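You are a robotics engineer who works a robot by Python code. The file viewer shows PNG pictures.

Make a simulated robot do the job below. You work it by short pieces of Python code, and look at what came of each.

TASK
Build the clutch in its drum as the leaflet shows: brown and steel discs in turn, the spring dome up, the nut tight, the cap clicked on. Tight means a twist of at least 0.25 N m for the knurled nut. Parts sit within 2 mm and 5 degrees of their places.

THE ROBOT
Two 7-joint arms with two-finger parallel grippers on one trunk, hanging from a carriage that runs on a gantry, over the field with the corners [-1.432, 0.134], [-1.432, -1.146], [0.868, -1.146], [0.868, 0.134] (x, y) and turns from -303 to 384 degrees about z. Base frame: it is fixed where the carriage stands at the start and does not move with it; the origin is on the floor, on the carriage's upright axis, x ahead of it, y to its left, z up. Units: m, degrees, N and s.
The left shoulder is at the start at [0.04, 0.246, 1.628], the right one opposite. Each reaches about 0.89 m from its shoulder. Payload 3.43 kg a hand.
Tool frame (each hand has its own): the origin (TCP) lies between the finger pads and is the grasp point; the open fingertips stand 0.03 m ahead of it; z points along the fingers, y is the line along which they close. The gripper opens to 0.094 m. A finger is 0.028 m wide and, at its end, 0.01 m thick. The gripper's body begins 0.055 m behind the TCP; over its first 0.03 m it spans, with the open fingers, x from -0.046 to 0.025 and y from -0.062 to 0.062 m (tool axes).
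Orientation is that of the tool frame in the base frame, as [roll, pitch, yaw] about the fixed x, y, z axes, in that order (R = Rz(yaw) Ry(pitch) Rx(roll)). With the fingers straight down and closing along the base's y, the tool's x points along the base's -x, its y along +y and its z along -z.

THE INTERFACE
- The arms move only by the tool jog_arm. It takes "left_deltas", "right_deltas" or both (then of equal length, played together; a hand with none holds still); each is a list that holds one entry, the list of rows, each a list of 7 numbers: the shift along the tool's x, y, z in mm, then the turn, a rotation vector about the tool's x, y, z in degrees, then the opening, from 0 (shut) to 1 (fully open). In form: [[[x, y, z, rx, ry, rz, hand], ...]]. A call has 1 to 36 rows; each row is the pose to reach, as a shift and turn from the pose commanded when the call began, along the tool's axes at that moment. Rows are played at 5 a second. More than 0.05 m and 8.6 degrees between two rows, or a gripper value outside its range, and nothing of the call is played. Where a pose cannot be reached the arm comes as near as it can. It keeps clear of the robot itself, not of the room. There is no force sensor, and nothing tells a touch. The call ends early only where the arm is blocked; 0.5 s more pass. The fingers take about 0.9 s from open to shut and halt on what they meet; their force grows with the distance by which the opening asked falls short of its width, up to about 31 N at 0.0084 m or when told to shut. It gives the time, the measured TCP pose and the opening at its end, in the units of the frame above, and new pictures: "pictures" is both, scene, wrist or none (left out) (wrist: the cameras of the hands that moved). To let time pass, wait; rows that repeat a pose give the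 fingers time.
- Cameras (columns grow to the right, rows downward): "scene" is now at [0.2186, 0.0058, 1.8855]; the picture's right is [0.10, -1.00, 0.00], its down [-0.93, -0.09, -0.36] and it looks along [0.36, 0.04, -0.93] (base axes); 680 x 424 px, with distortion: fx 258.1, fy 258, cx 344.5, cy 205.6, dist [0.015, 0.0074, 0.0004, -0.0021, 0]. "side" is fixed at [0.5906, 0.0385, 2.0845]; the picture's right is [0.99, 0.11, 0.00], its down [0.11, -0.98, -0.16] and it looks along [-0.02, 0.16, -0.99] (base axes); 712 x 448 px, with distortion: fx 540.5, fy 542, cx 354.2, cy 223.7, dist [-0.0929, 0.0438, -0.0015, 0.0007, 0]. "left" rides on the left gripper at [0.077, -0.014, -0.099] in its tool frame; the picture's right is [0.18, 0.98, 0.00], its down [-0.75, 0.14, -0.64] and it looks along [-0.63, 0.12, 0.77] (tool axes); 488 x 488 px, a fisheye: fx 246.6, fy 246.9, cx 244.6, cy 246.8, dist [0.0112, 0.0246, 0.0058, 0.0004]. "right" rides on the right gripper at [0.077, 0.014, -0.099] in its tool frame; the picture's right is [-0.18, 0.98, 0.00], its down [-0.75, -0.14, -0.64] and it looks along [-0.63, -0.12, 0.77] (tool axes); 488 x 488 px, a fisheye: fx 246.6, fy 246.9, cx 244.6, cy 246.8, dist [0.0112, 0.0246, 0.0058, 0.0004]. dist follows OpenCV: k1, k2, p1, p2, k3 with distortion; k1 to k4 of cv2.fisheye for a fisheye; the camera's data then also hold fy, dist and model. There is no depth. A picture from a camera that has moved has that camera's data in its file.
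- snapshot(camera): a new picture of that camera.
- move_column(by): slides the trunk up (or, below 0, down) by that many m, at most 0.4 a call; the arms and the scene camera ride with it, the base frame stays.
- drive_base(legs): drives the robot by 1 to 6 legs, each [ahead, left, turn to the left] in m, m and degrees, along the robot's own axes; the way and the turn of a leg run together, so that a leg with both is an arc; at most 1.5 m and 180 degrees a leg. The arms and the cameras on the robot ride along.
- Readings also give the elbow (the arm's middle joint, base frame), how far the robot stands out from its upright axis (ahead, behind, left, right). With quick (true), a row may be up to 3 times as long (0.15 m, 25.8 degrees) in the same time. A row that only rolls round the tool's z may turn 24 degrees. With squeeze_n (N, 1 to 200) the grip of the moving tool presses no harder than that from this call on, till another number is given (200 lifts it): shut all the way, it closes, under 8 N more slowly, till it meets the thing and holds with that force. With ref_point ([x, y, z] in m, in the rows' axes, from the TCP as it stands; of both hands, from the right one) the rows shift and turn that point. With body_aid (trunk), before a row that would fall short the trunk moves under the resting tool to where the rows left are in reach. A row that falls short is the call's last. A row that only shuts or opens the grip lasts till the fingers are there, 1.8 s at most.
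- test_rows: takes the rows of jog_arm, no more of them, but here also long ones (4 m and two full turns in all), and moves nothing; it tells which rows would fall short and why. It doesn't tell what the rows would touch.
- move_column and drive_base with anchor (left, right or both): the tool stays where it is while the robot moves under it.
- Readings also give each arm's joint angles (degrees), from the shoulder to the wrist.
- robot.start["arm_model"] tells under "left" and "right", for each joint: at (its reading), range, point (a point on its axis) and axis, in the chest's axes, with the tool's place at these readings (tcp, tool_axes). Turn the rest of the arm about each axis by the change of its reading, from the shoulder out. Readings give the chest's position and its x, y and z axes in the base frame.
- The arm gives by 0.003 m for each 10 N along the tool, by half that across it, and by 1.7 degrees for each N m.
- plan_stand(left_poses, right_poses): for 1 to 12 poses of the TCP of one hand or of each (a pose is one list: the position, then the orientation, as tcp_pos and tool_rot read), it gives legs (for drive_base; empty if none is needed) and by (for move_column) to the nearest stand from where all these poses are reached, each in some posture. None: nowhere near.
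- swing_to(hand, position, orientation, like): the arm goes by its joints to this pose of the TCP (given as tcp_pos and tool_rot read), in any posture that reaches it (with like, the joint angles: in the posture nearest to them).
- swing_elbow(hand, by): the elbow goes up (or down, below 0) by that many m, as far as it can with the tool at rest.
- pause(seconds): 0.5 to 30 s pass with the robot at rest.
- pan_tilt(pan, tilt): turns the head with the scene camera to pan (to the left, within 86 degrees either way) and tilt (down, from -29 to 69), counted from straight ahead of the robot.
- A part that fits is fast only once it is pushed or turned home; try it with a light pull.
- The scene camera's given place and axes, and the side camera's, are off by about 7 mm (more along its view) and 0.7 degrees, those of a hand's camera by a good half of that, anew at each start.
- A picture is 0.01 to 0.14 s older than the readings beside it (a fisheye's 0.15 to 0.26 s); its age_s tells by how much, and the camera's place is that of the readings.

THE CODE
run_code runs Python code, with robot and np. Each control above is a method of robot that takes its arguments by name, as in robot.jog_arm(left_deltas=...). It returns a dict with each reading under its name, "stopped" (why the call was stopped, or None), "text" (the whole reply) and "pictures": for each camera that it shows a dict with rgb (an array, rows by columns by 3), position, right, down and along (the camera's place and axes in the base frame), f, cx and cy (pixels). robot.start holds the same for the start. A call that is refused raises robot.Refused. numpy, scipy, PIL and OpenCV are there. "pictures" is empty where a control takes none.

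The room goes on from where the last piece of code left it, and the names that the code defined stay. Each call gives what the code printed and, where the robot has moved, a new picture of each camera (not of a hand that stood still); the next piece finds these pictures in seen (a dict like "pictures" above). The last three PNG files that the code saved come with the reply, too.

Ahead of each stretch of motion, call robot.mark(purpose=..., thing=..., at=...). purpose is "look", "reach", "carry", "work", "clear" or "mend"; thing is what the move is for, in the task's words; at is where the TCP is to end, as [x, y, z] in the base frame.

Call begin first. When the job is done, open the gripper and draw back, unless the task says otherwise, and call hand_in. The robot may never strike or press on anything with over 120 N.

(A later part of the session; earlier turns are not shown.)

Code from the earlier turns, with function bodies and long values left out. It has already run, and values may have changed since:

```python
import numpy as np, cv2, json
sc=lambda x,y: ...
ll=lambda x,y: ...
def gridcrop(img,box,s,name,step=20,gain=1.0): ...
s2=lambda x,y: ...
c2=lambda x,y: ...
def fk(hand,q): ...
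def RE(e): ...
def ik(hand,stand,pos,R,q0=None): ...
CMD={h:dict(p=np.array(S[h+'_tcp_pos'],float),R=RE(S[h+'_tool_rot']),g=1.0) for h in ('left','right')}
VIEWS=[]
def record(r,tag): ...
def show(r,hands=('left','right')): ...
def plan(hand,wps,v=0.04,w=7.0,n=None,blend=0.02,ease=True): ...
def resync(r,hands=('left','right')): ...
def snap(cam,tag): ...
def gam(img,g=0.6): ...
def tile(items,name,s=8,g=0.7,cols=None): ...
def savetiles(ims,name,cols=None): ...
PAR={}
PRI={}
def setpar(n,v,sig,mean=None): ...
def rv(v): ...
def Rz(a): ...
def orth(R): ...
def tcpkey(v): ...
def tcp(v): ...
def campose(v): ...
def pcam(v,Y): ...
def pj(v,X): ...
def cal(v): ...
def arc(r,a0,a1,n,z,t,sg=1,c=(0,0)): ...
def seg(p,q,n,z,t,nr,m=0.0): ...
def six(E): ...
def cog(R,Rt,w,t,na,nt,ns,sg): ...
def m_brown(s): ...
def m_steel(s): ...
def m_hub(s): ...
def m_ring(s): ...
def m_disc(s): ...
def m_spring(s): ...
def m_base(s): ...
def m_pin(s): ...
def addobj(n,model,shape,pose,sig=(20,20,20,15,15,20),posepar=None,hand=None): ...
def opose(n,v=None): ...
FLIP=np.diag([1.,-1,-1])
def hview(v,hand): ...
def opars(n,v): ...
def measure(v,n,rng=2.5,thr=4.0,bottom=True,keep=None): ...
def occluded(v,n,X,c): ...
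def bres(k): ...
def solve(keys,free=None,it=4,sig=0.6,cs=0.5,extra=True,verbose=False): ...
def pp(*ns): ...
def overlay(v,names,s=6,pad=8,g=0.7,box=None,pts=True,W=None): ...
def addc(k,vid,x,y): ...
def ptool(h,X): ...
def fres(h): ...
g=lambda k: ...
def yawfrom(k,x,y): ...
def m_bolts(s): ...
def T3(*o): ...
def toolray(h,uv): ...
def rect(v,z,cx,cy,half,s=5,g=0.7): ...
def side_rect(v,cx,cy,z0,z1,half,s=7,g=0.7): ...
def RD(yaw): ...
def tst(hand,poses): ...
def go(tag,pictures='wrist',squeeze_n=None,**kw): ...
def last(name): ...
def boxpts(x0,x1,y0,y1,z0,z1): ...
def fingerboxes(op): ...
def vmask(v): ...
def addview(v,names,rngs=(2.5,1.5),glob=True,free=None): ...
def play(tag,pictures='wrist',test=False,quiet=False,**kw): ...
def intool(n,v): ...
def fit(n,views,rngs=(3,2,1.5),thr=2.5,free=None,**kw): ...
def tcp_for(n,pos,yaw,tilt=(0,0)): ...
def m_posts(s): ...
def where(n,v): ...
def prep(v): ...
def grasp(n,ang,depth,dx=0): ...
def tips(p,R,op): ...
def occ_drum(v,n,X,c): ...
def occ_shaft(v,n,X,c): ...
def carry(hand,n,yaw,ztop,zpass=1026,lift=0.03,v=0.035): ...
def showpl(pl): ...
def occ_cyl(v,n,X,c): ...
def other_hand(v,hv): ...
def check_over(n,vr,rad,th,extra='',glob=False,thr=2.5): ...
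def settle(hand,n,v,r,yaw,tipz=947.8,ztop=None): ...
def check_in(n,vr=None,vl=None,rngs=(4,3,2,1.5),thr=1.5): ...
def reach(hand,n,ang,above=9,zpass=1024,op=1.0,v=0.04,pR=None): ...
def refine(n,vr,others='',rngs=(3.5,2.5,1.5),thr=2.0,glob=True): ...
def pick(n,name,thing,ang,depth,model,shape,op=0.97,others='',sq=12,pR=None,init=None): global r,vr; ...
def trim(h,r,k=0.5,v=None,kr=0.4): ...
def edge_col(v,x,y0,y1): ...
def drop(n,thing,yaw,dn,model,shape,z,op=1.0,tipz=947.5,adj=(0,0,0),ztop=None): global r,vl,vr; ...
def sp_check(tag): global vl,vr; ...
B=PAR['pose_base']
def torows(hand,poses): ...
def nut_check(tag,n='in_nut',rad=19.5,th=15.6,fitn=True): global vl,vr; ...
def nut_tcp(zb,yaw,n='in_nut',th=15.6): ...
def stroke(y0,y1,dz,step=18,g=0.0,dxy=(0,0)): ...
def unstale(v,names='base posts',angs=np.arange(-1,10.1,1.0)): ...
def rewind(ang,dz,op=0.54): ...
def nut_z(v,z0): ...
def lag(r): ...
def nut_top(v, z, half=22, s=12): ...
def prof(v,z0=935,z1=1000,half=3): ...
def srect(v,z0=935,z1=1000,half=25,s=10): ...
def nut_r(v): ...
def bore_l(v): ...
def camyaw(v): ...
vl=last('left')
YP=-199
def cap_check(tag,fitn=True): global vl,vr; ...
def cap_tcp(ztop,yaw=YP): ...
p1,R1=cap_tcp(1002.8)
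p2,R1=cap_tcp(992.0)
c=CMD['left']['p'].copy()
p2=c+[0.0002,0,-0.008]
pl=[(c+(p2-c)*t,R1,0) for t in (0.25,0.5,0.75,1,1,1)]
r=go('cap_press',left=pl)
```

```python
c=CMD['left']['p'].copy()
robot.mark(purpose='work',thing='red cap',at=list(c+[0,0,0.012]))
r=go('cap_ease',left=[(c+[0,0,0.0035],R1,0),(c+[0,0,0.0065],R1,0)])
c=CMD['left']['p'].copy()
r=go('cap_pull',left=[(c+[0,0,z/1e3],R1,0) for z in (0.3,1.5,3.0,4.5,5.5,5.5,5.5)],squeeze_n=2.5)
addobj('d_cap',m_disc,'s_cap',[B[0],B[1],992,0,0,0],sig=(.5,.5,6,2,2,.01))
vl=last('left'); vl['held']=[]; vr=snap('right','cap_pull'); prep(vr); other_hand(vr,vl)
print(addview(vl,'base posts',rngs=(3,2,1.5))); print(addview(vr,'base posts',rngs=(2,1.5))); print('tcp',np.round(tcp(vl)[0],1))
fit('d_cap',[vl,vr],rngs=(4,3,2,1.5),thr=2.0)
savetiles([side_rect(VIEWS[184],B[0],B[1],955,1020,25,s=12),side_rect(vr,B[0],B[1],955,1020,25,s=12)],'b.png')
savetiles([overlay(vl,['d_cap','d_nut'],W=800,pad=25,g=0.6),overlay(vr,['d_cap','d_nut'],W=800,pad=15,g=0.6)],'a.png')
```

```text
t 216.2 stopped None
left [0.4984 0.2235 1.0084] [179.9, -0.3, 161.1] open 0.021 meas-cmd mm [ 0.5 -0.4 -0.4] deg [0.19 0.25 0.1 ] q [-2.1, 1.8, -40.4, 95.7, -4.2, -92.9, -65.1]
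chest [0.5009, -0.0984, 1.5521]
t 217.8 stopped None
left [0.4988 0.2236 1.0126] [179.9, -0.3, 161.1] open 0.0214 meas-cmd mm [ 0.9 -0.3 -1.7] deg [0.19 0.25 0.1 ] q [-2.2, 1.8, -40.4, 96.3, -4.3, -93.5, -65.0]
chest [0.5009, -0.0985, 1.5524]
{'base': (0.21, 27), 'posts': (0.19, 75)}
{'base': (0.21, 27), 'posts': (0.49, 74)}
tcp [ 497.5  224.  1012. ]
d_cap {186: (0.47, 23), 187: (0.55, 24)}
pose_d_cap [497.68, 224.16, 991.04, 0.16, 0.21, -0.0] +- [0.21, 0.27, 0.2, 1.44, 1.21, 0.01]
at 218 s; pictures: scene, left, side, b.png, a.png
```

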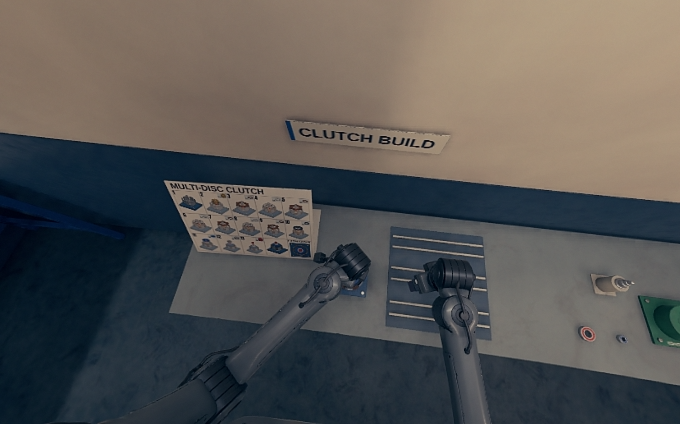

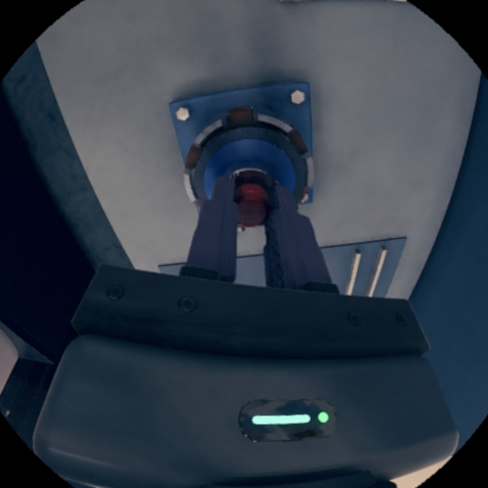

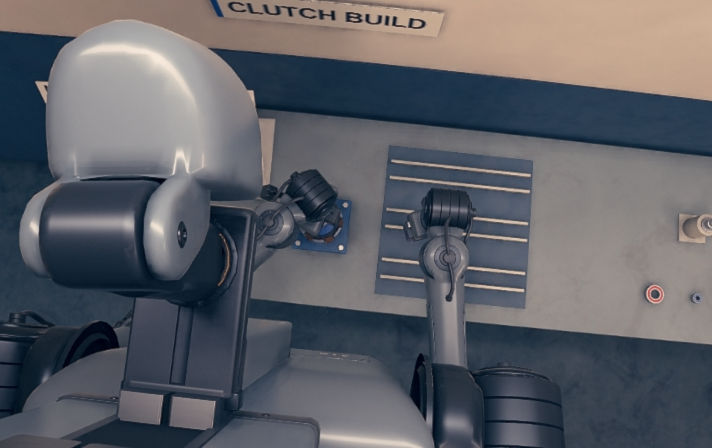

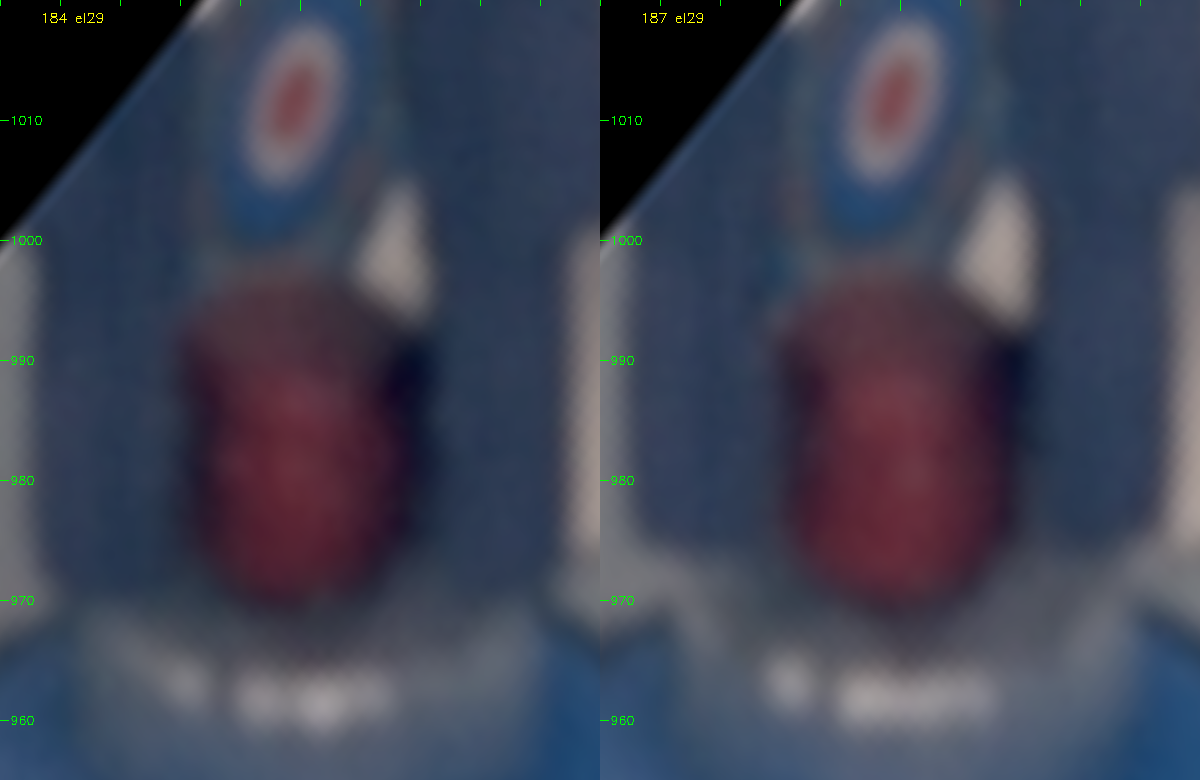

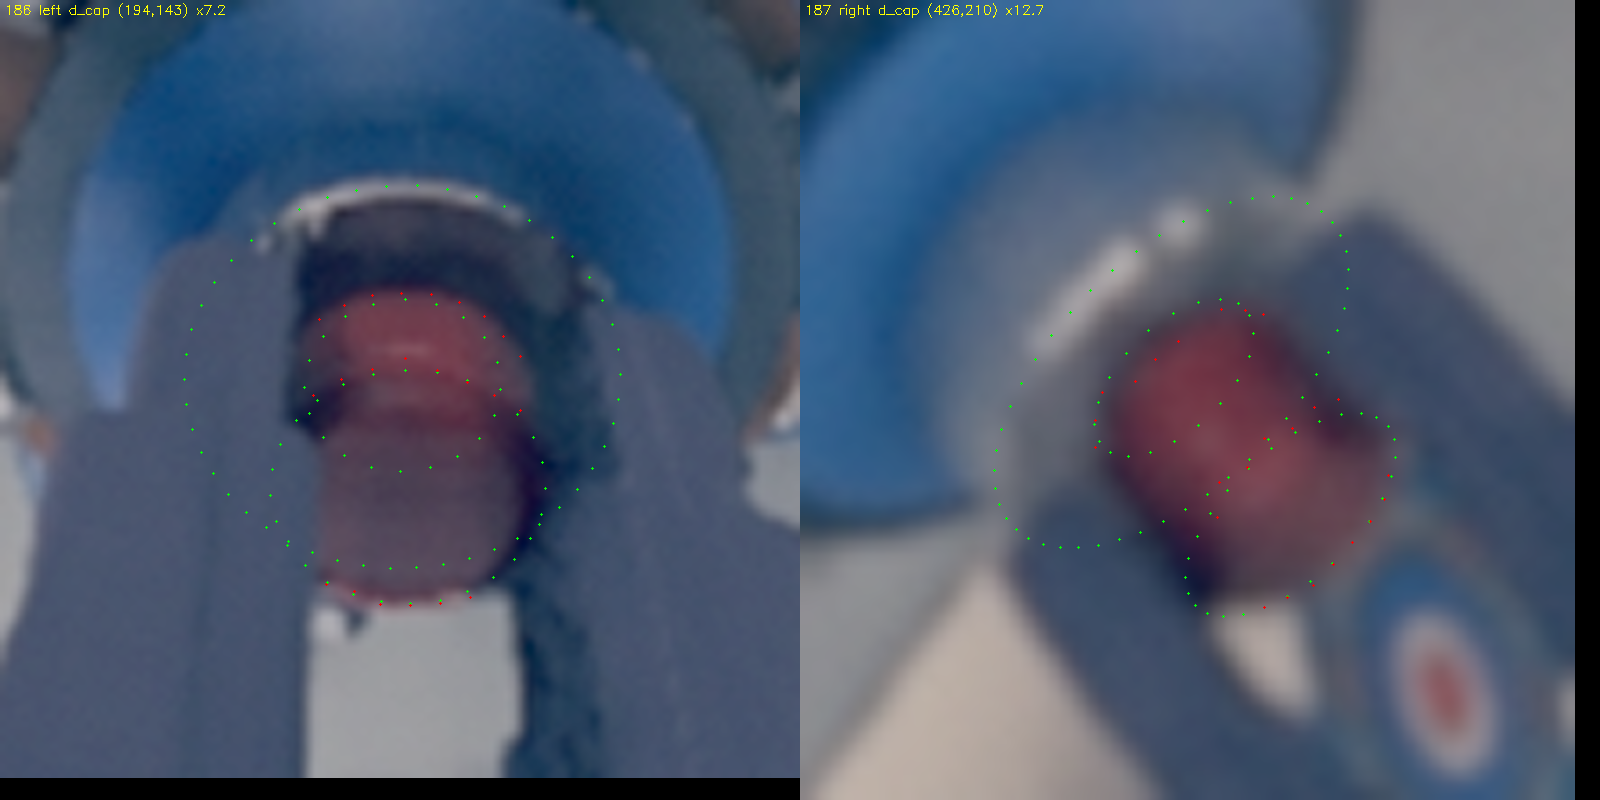

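```python
c=CMD['left']['p'].copy(); R0=CMD['left']['R']
pe=np.array([0.35,0.15,1.06])
pl=[(c,R0,0.5)]
CMD['left']['g']=0.5
pl+=plan('left',[(np.r_[c[:2],1.046],R0,0.65),(pe,RD(-190),0.85)],v=0.03,blend=0.014)
showpl(pl)
robot.mark(purpose='clear',thing='red cap',at=list(pe))
r=go('cap_clear',left=pl+[pl[-1]],squeeze_n=200)
vl=last('left'); vr=snap('right','final'); prep(vr)
print(addview(vr,'base posts',rngs=(2,1.5)))
fit('d_cap',[vr],rngs=(2,1.5),thr=2.0)
savetiles([overlay(vr,['d_cap','d_nut','d_sp'],W=900,pad=40,g=0.6,pts=False),side_rect(vr,B[0],B[1],865,1010,70,s=6)],'a.png')
sv=robot.snapshot(camera='side')['pictures']['side']['rgb']; sc=robot.snapshot(camera='scene')['pictures']['scene']['rgb']
savetiles([cv2.resize(gam(sv[180:270,278:368],0.7),None,fx=8,fy=8,interpolation=cv2.INTER_CUBIC),cv2.resize(gam(sc[245:305,320:380],0.6),None,fx=12,fy=12,interpolation=cv2.INTER_CUBIC)],'b.png')
```

```text
[ 498.  224. 1014.] r=0 [180.   0. 161.] 0.5
[ 498.  224. 1021.] r=0 [180.   0. 161.] 0.53
[ 497.  224. 1039.] r=1 [180.   0. 161.] 0.62
[ 478.  214. 1048.] r=22 [180.   0. 162.] 0.68
[ 451.  201. 1050.] r=52 [180.   0. 164.] 0.71
[ 425.  187. 1053.] r=82 [180.   0. 165.] 0.75
[ 398.  174. 1055.] r=112 [180.   0. 167.] 0.79
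[ 372.  161. 1058.] r=141 [180.   0. 169.] 0.82
[ 356.  153. 1059.] r=159 [180.   0. 170.] 0.84
[ 350.  150. 1060.] r=165 [180.   0. 170.] 0.85
t 220.4 stopped None
left [0.3499 0.1494 1.06  ] [179.8, 0.4, 169.8] open 0.0797 meas-cmd mm [-0.1 -0.6  0. ] deg [ 0.13 -0.43 -0.2 ] q [-25.3, 11.6, -23.1, 124.5, 2.0, -96.7, -77.3]
chest [0.5009, -0.0985, 1.5526]
{'base': (0.45, 27), 'posts': (0.49, 75)}
d_cap {189: (0.64, 40)}
pose_d_cap [497.78, 224.02, 991.25, 0.1, 1.04, -0.0] +- [0.47, 0.25, 0.34, 1.22, 1.21, 0.01]
at 220 s; pictures: scene, left, side, a.png, b.png
```

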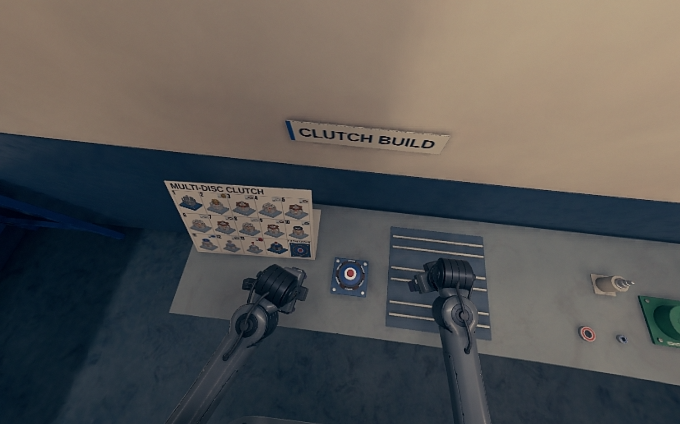

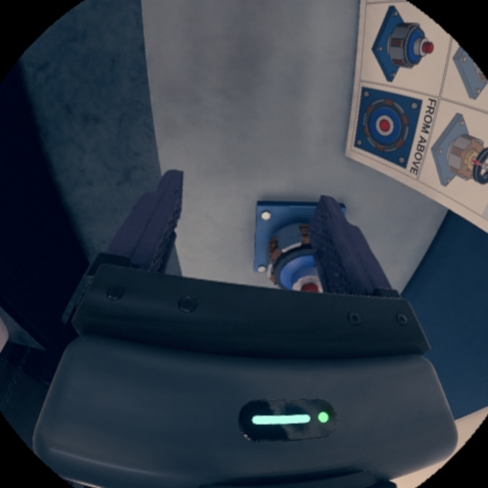

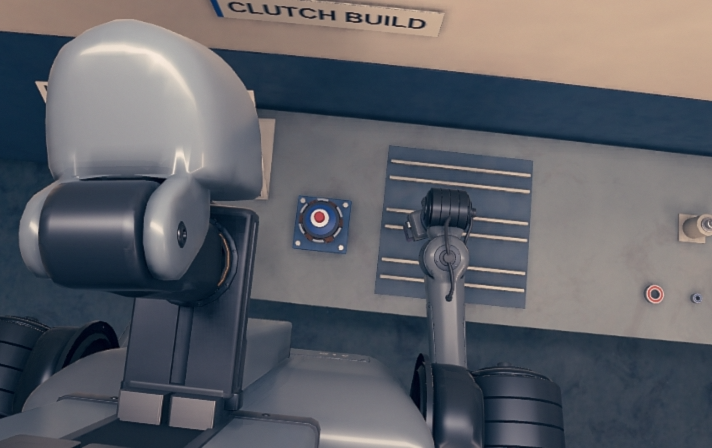

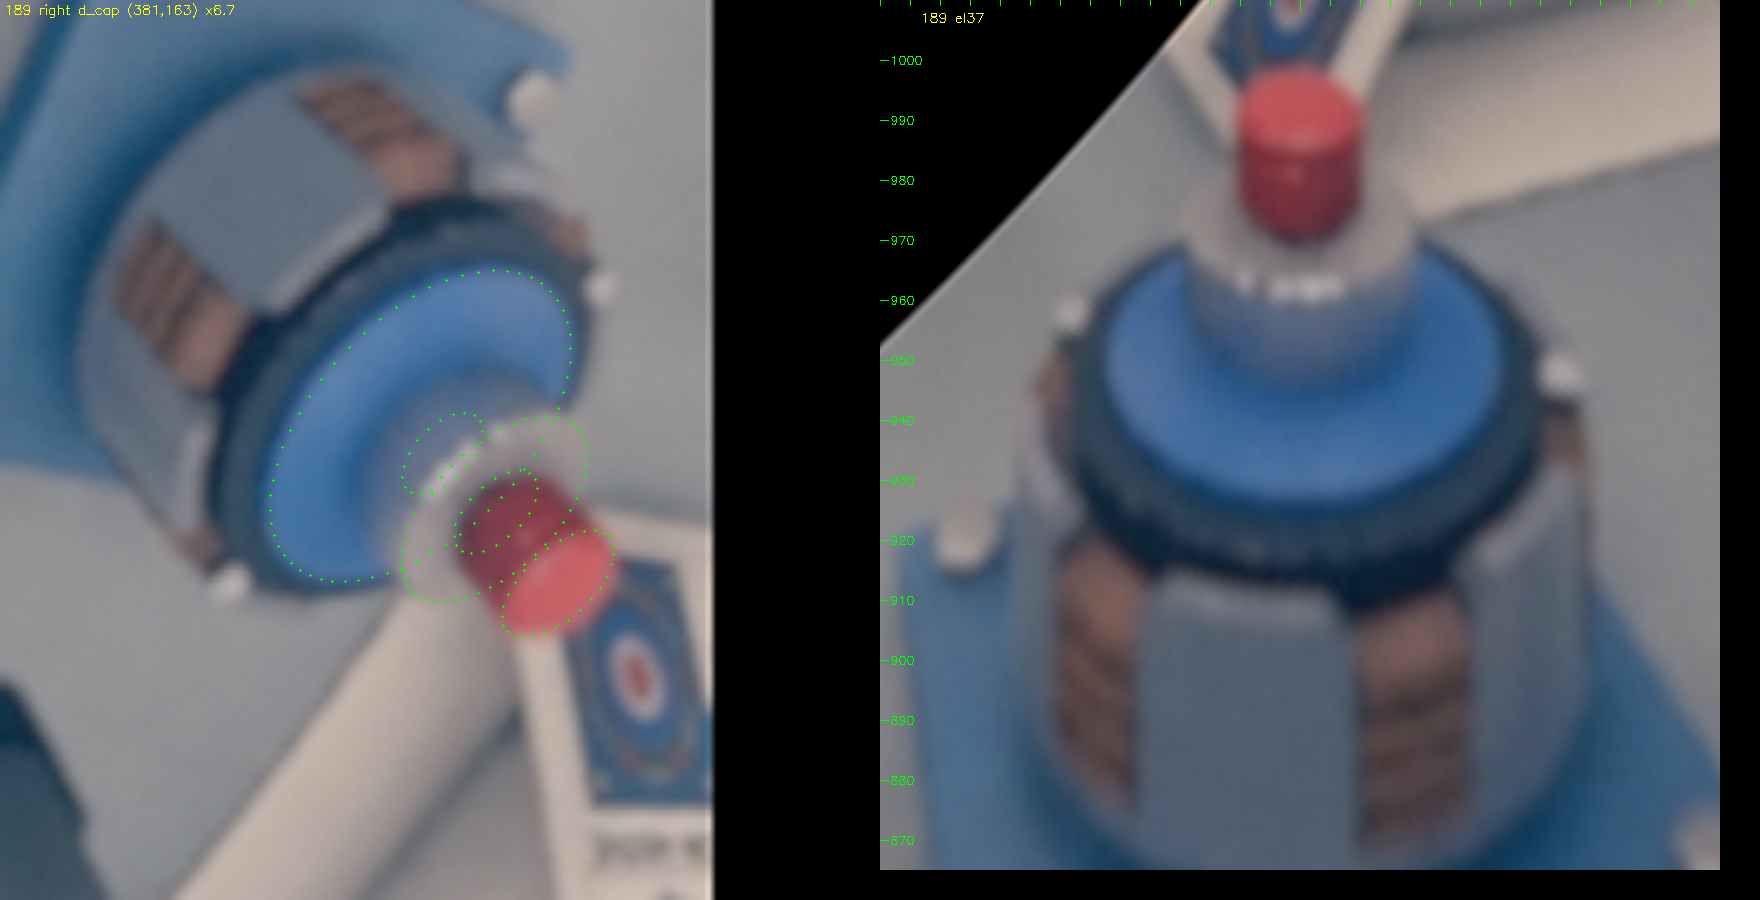

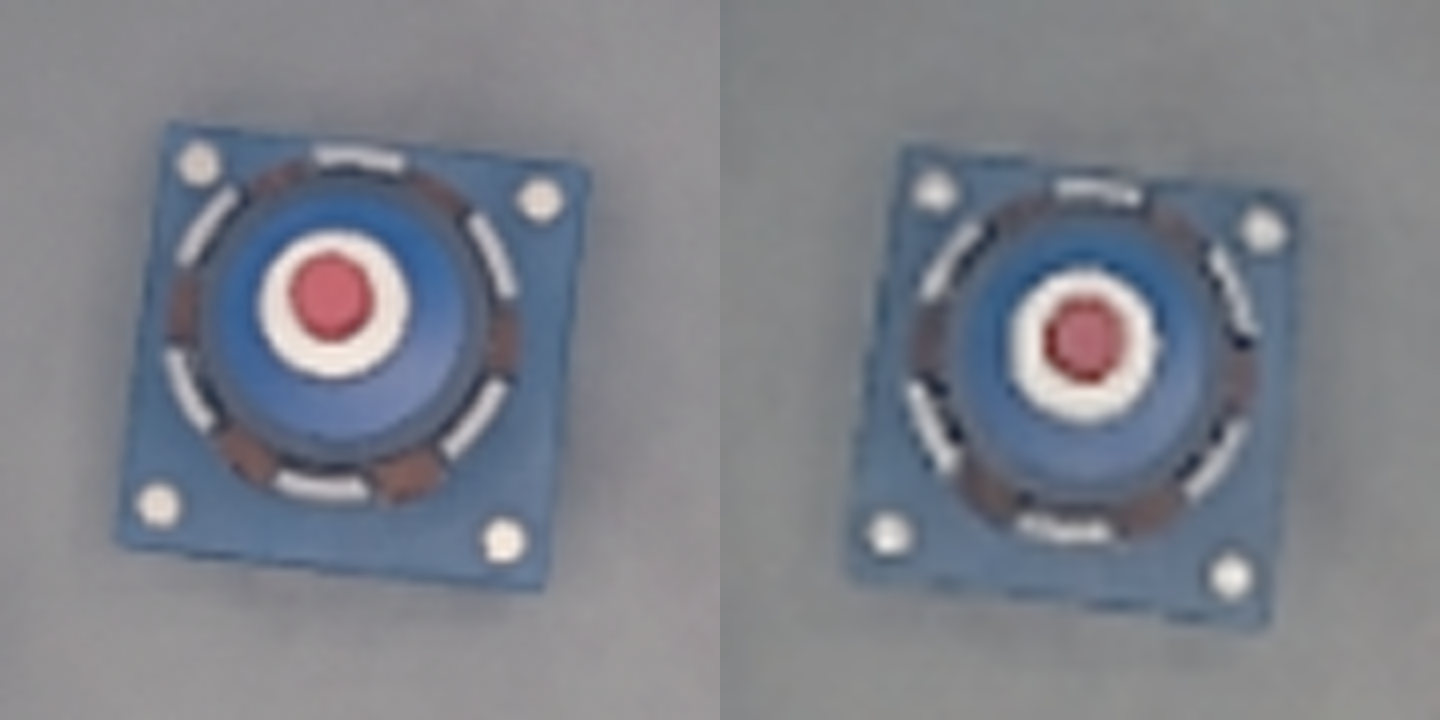

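Request:
hand_in()

```text
Handed in.
```

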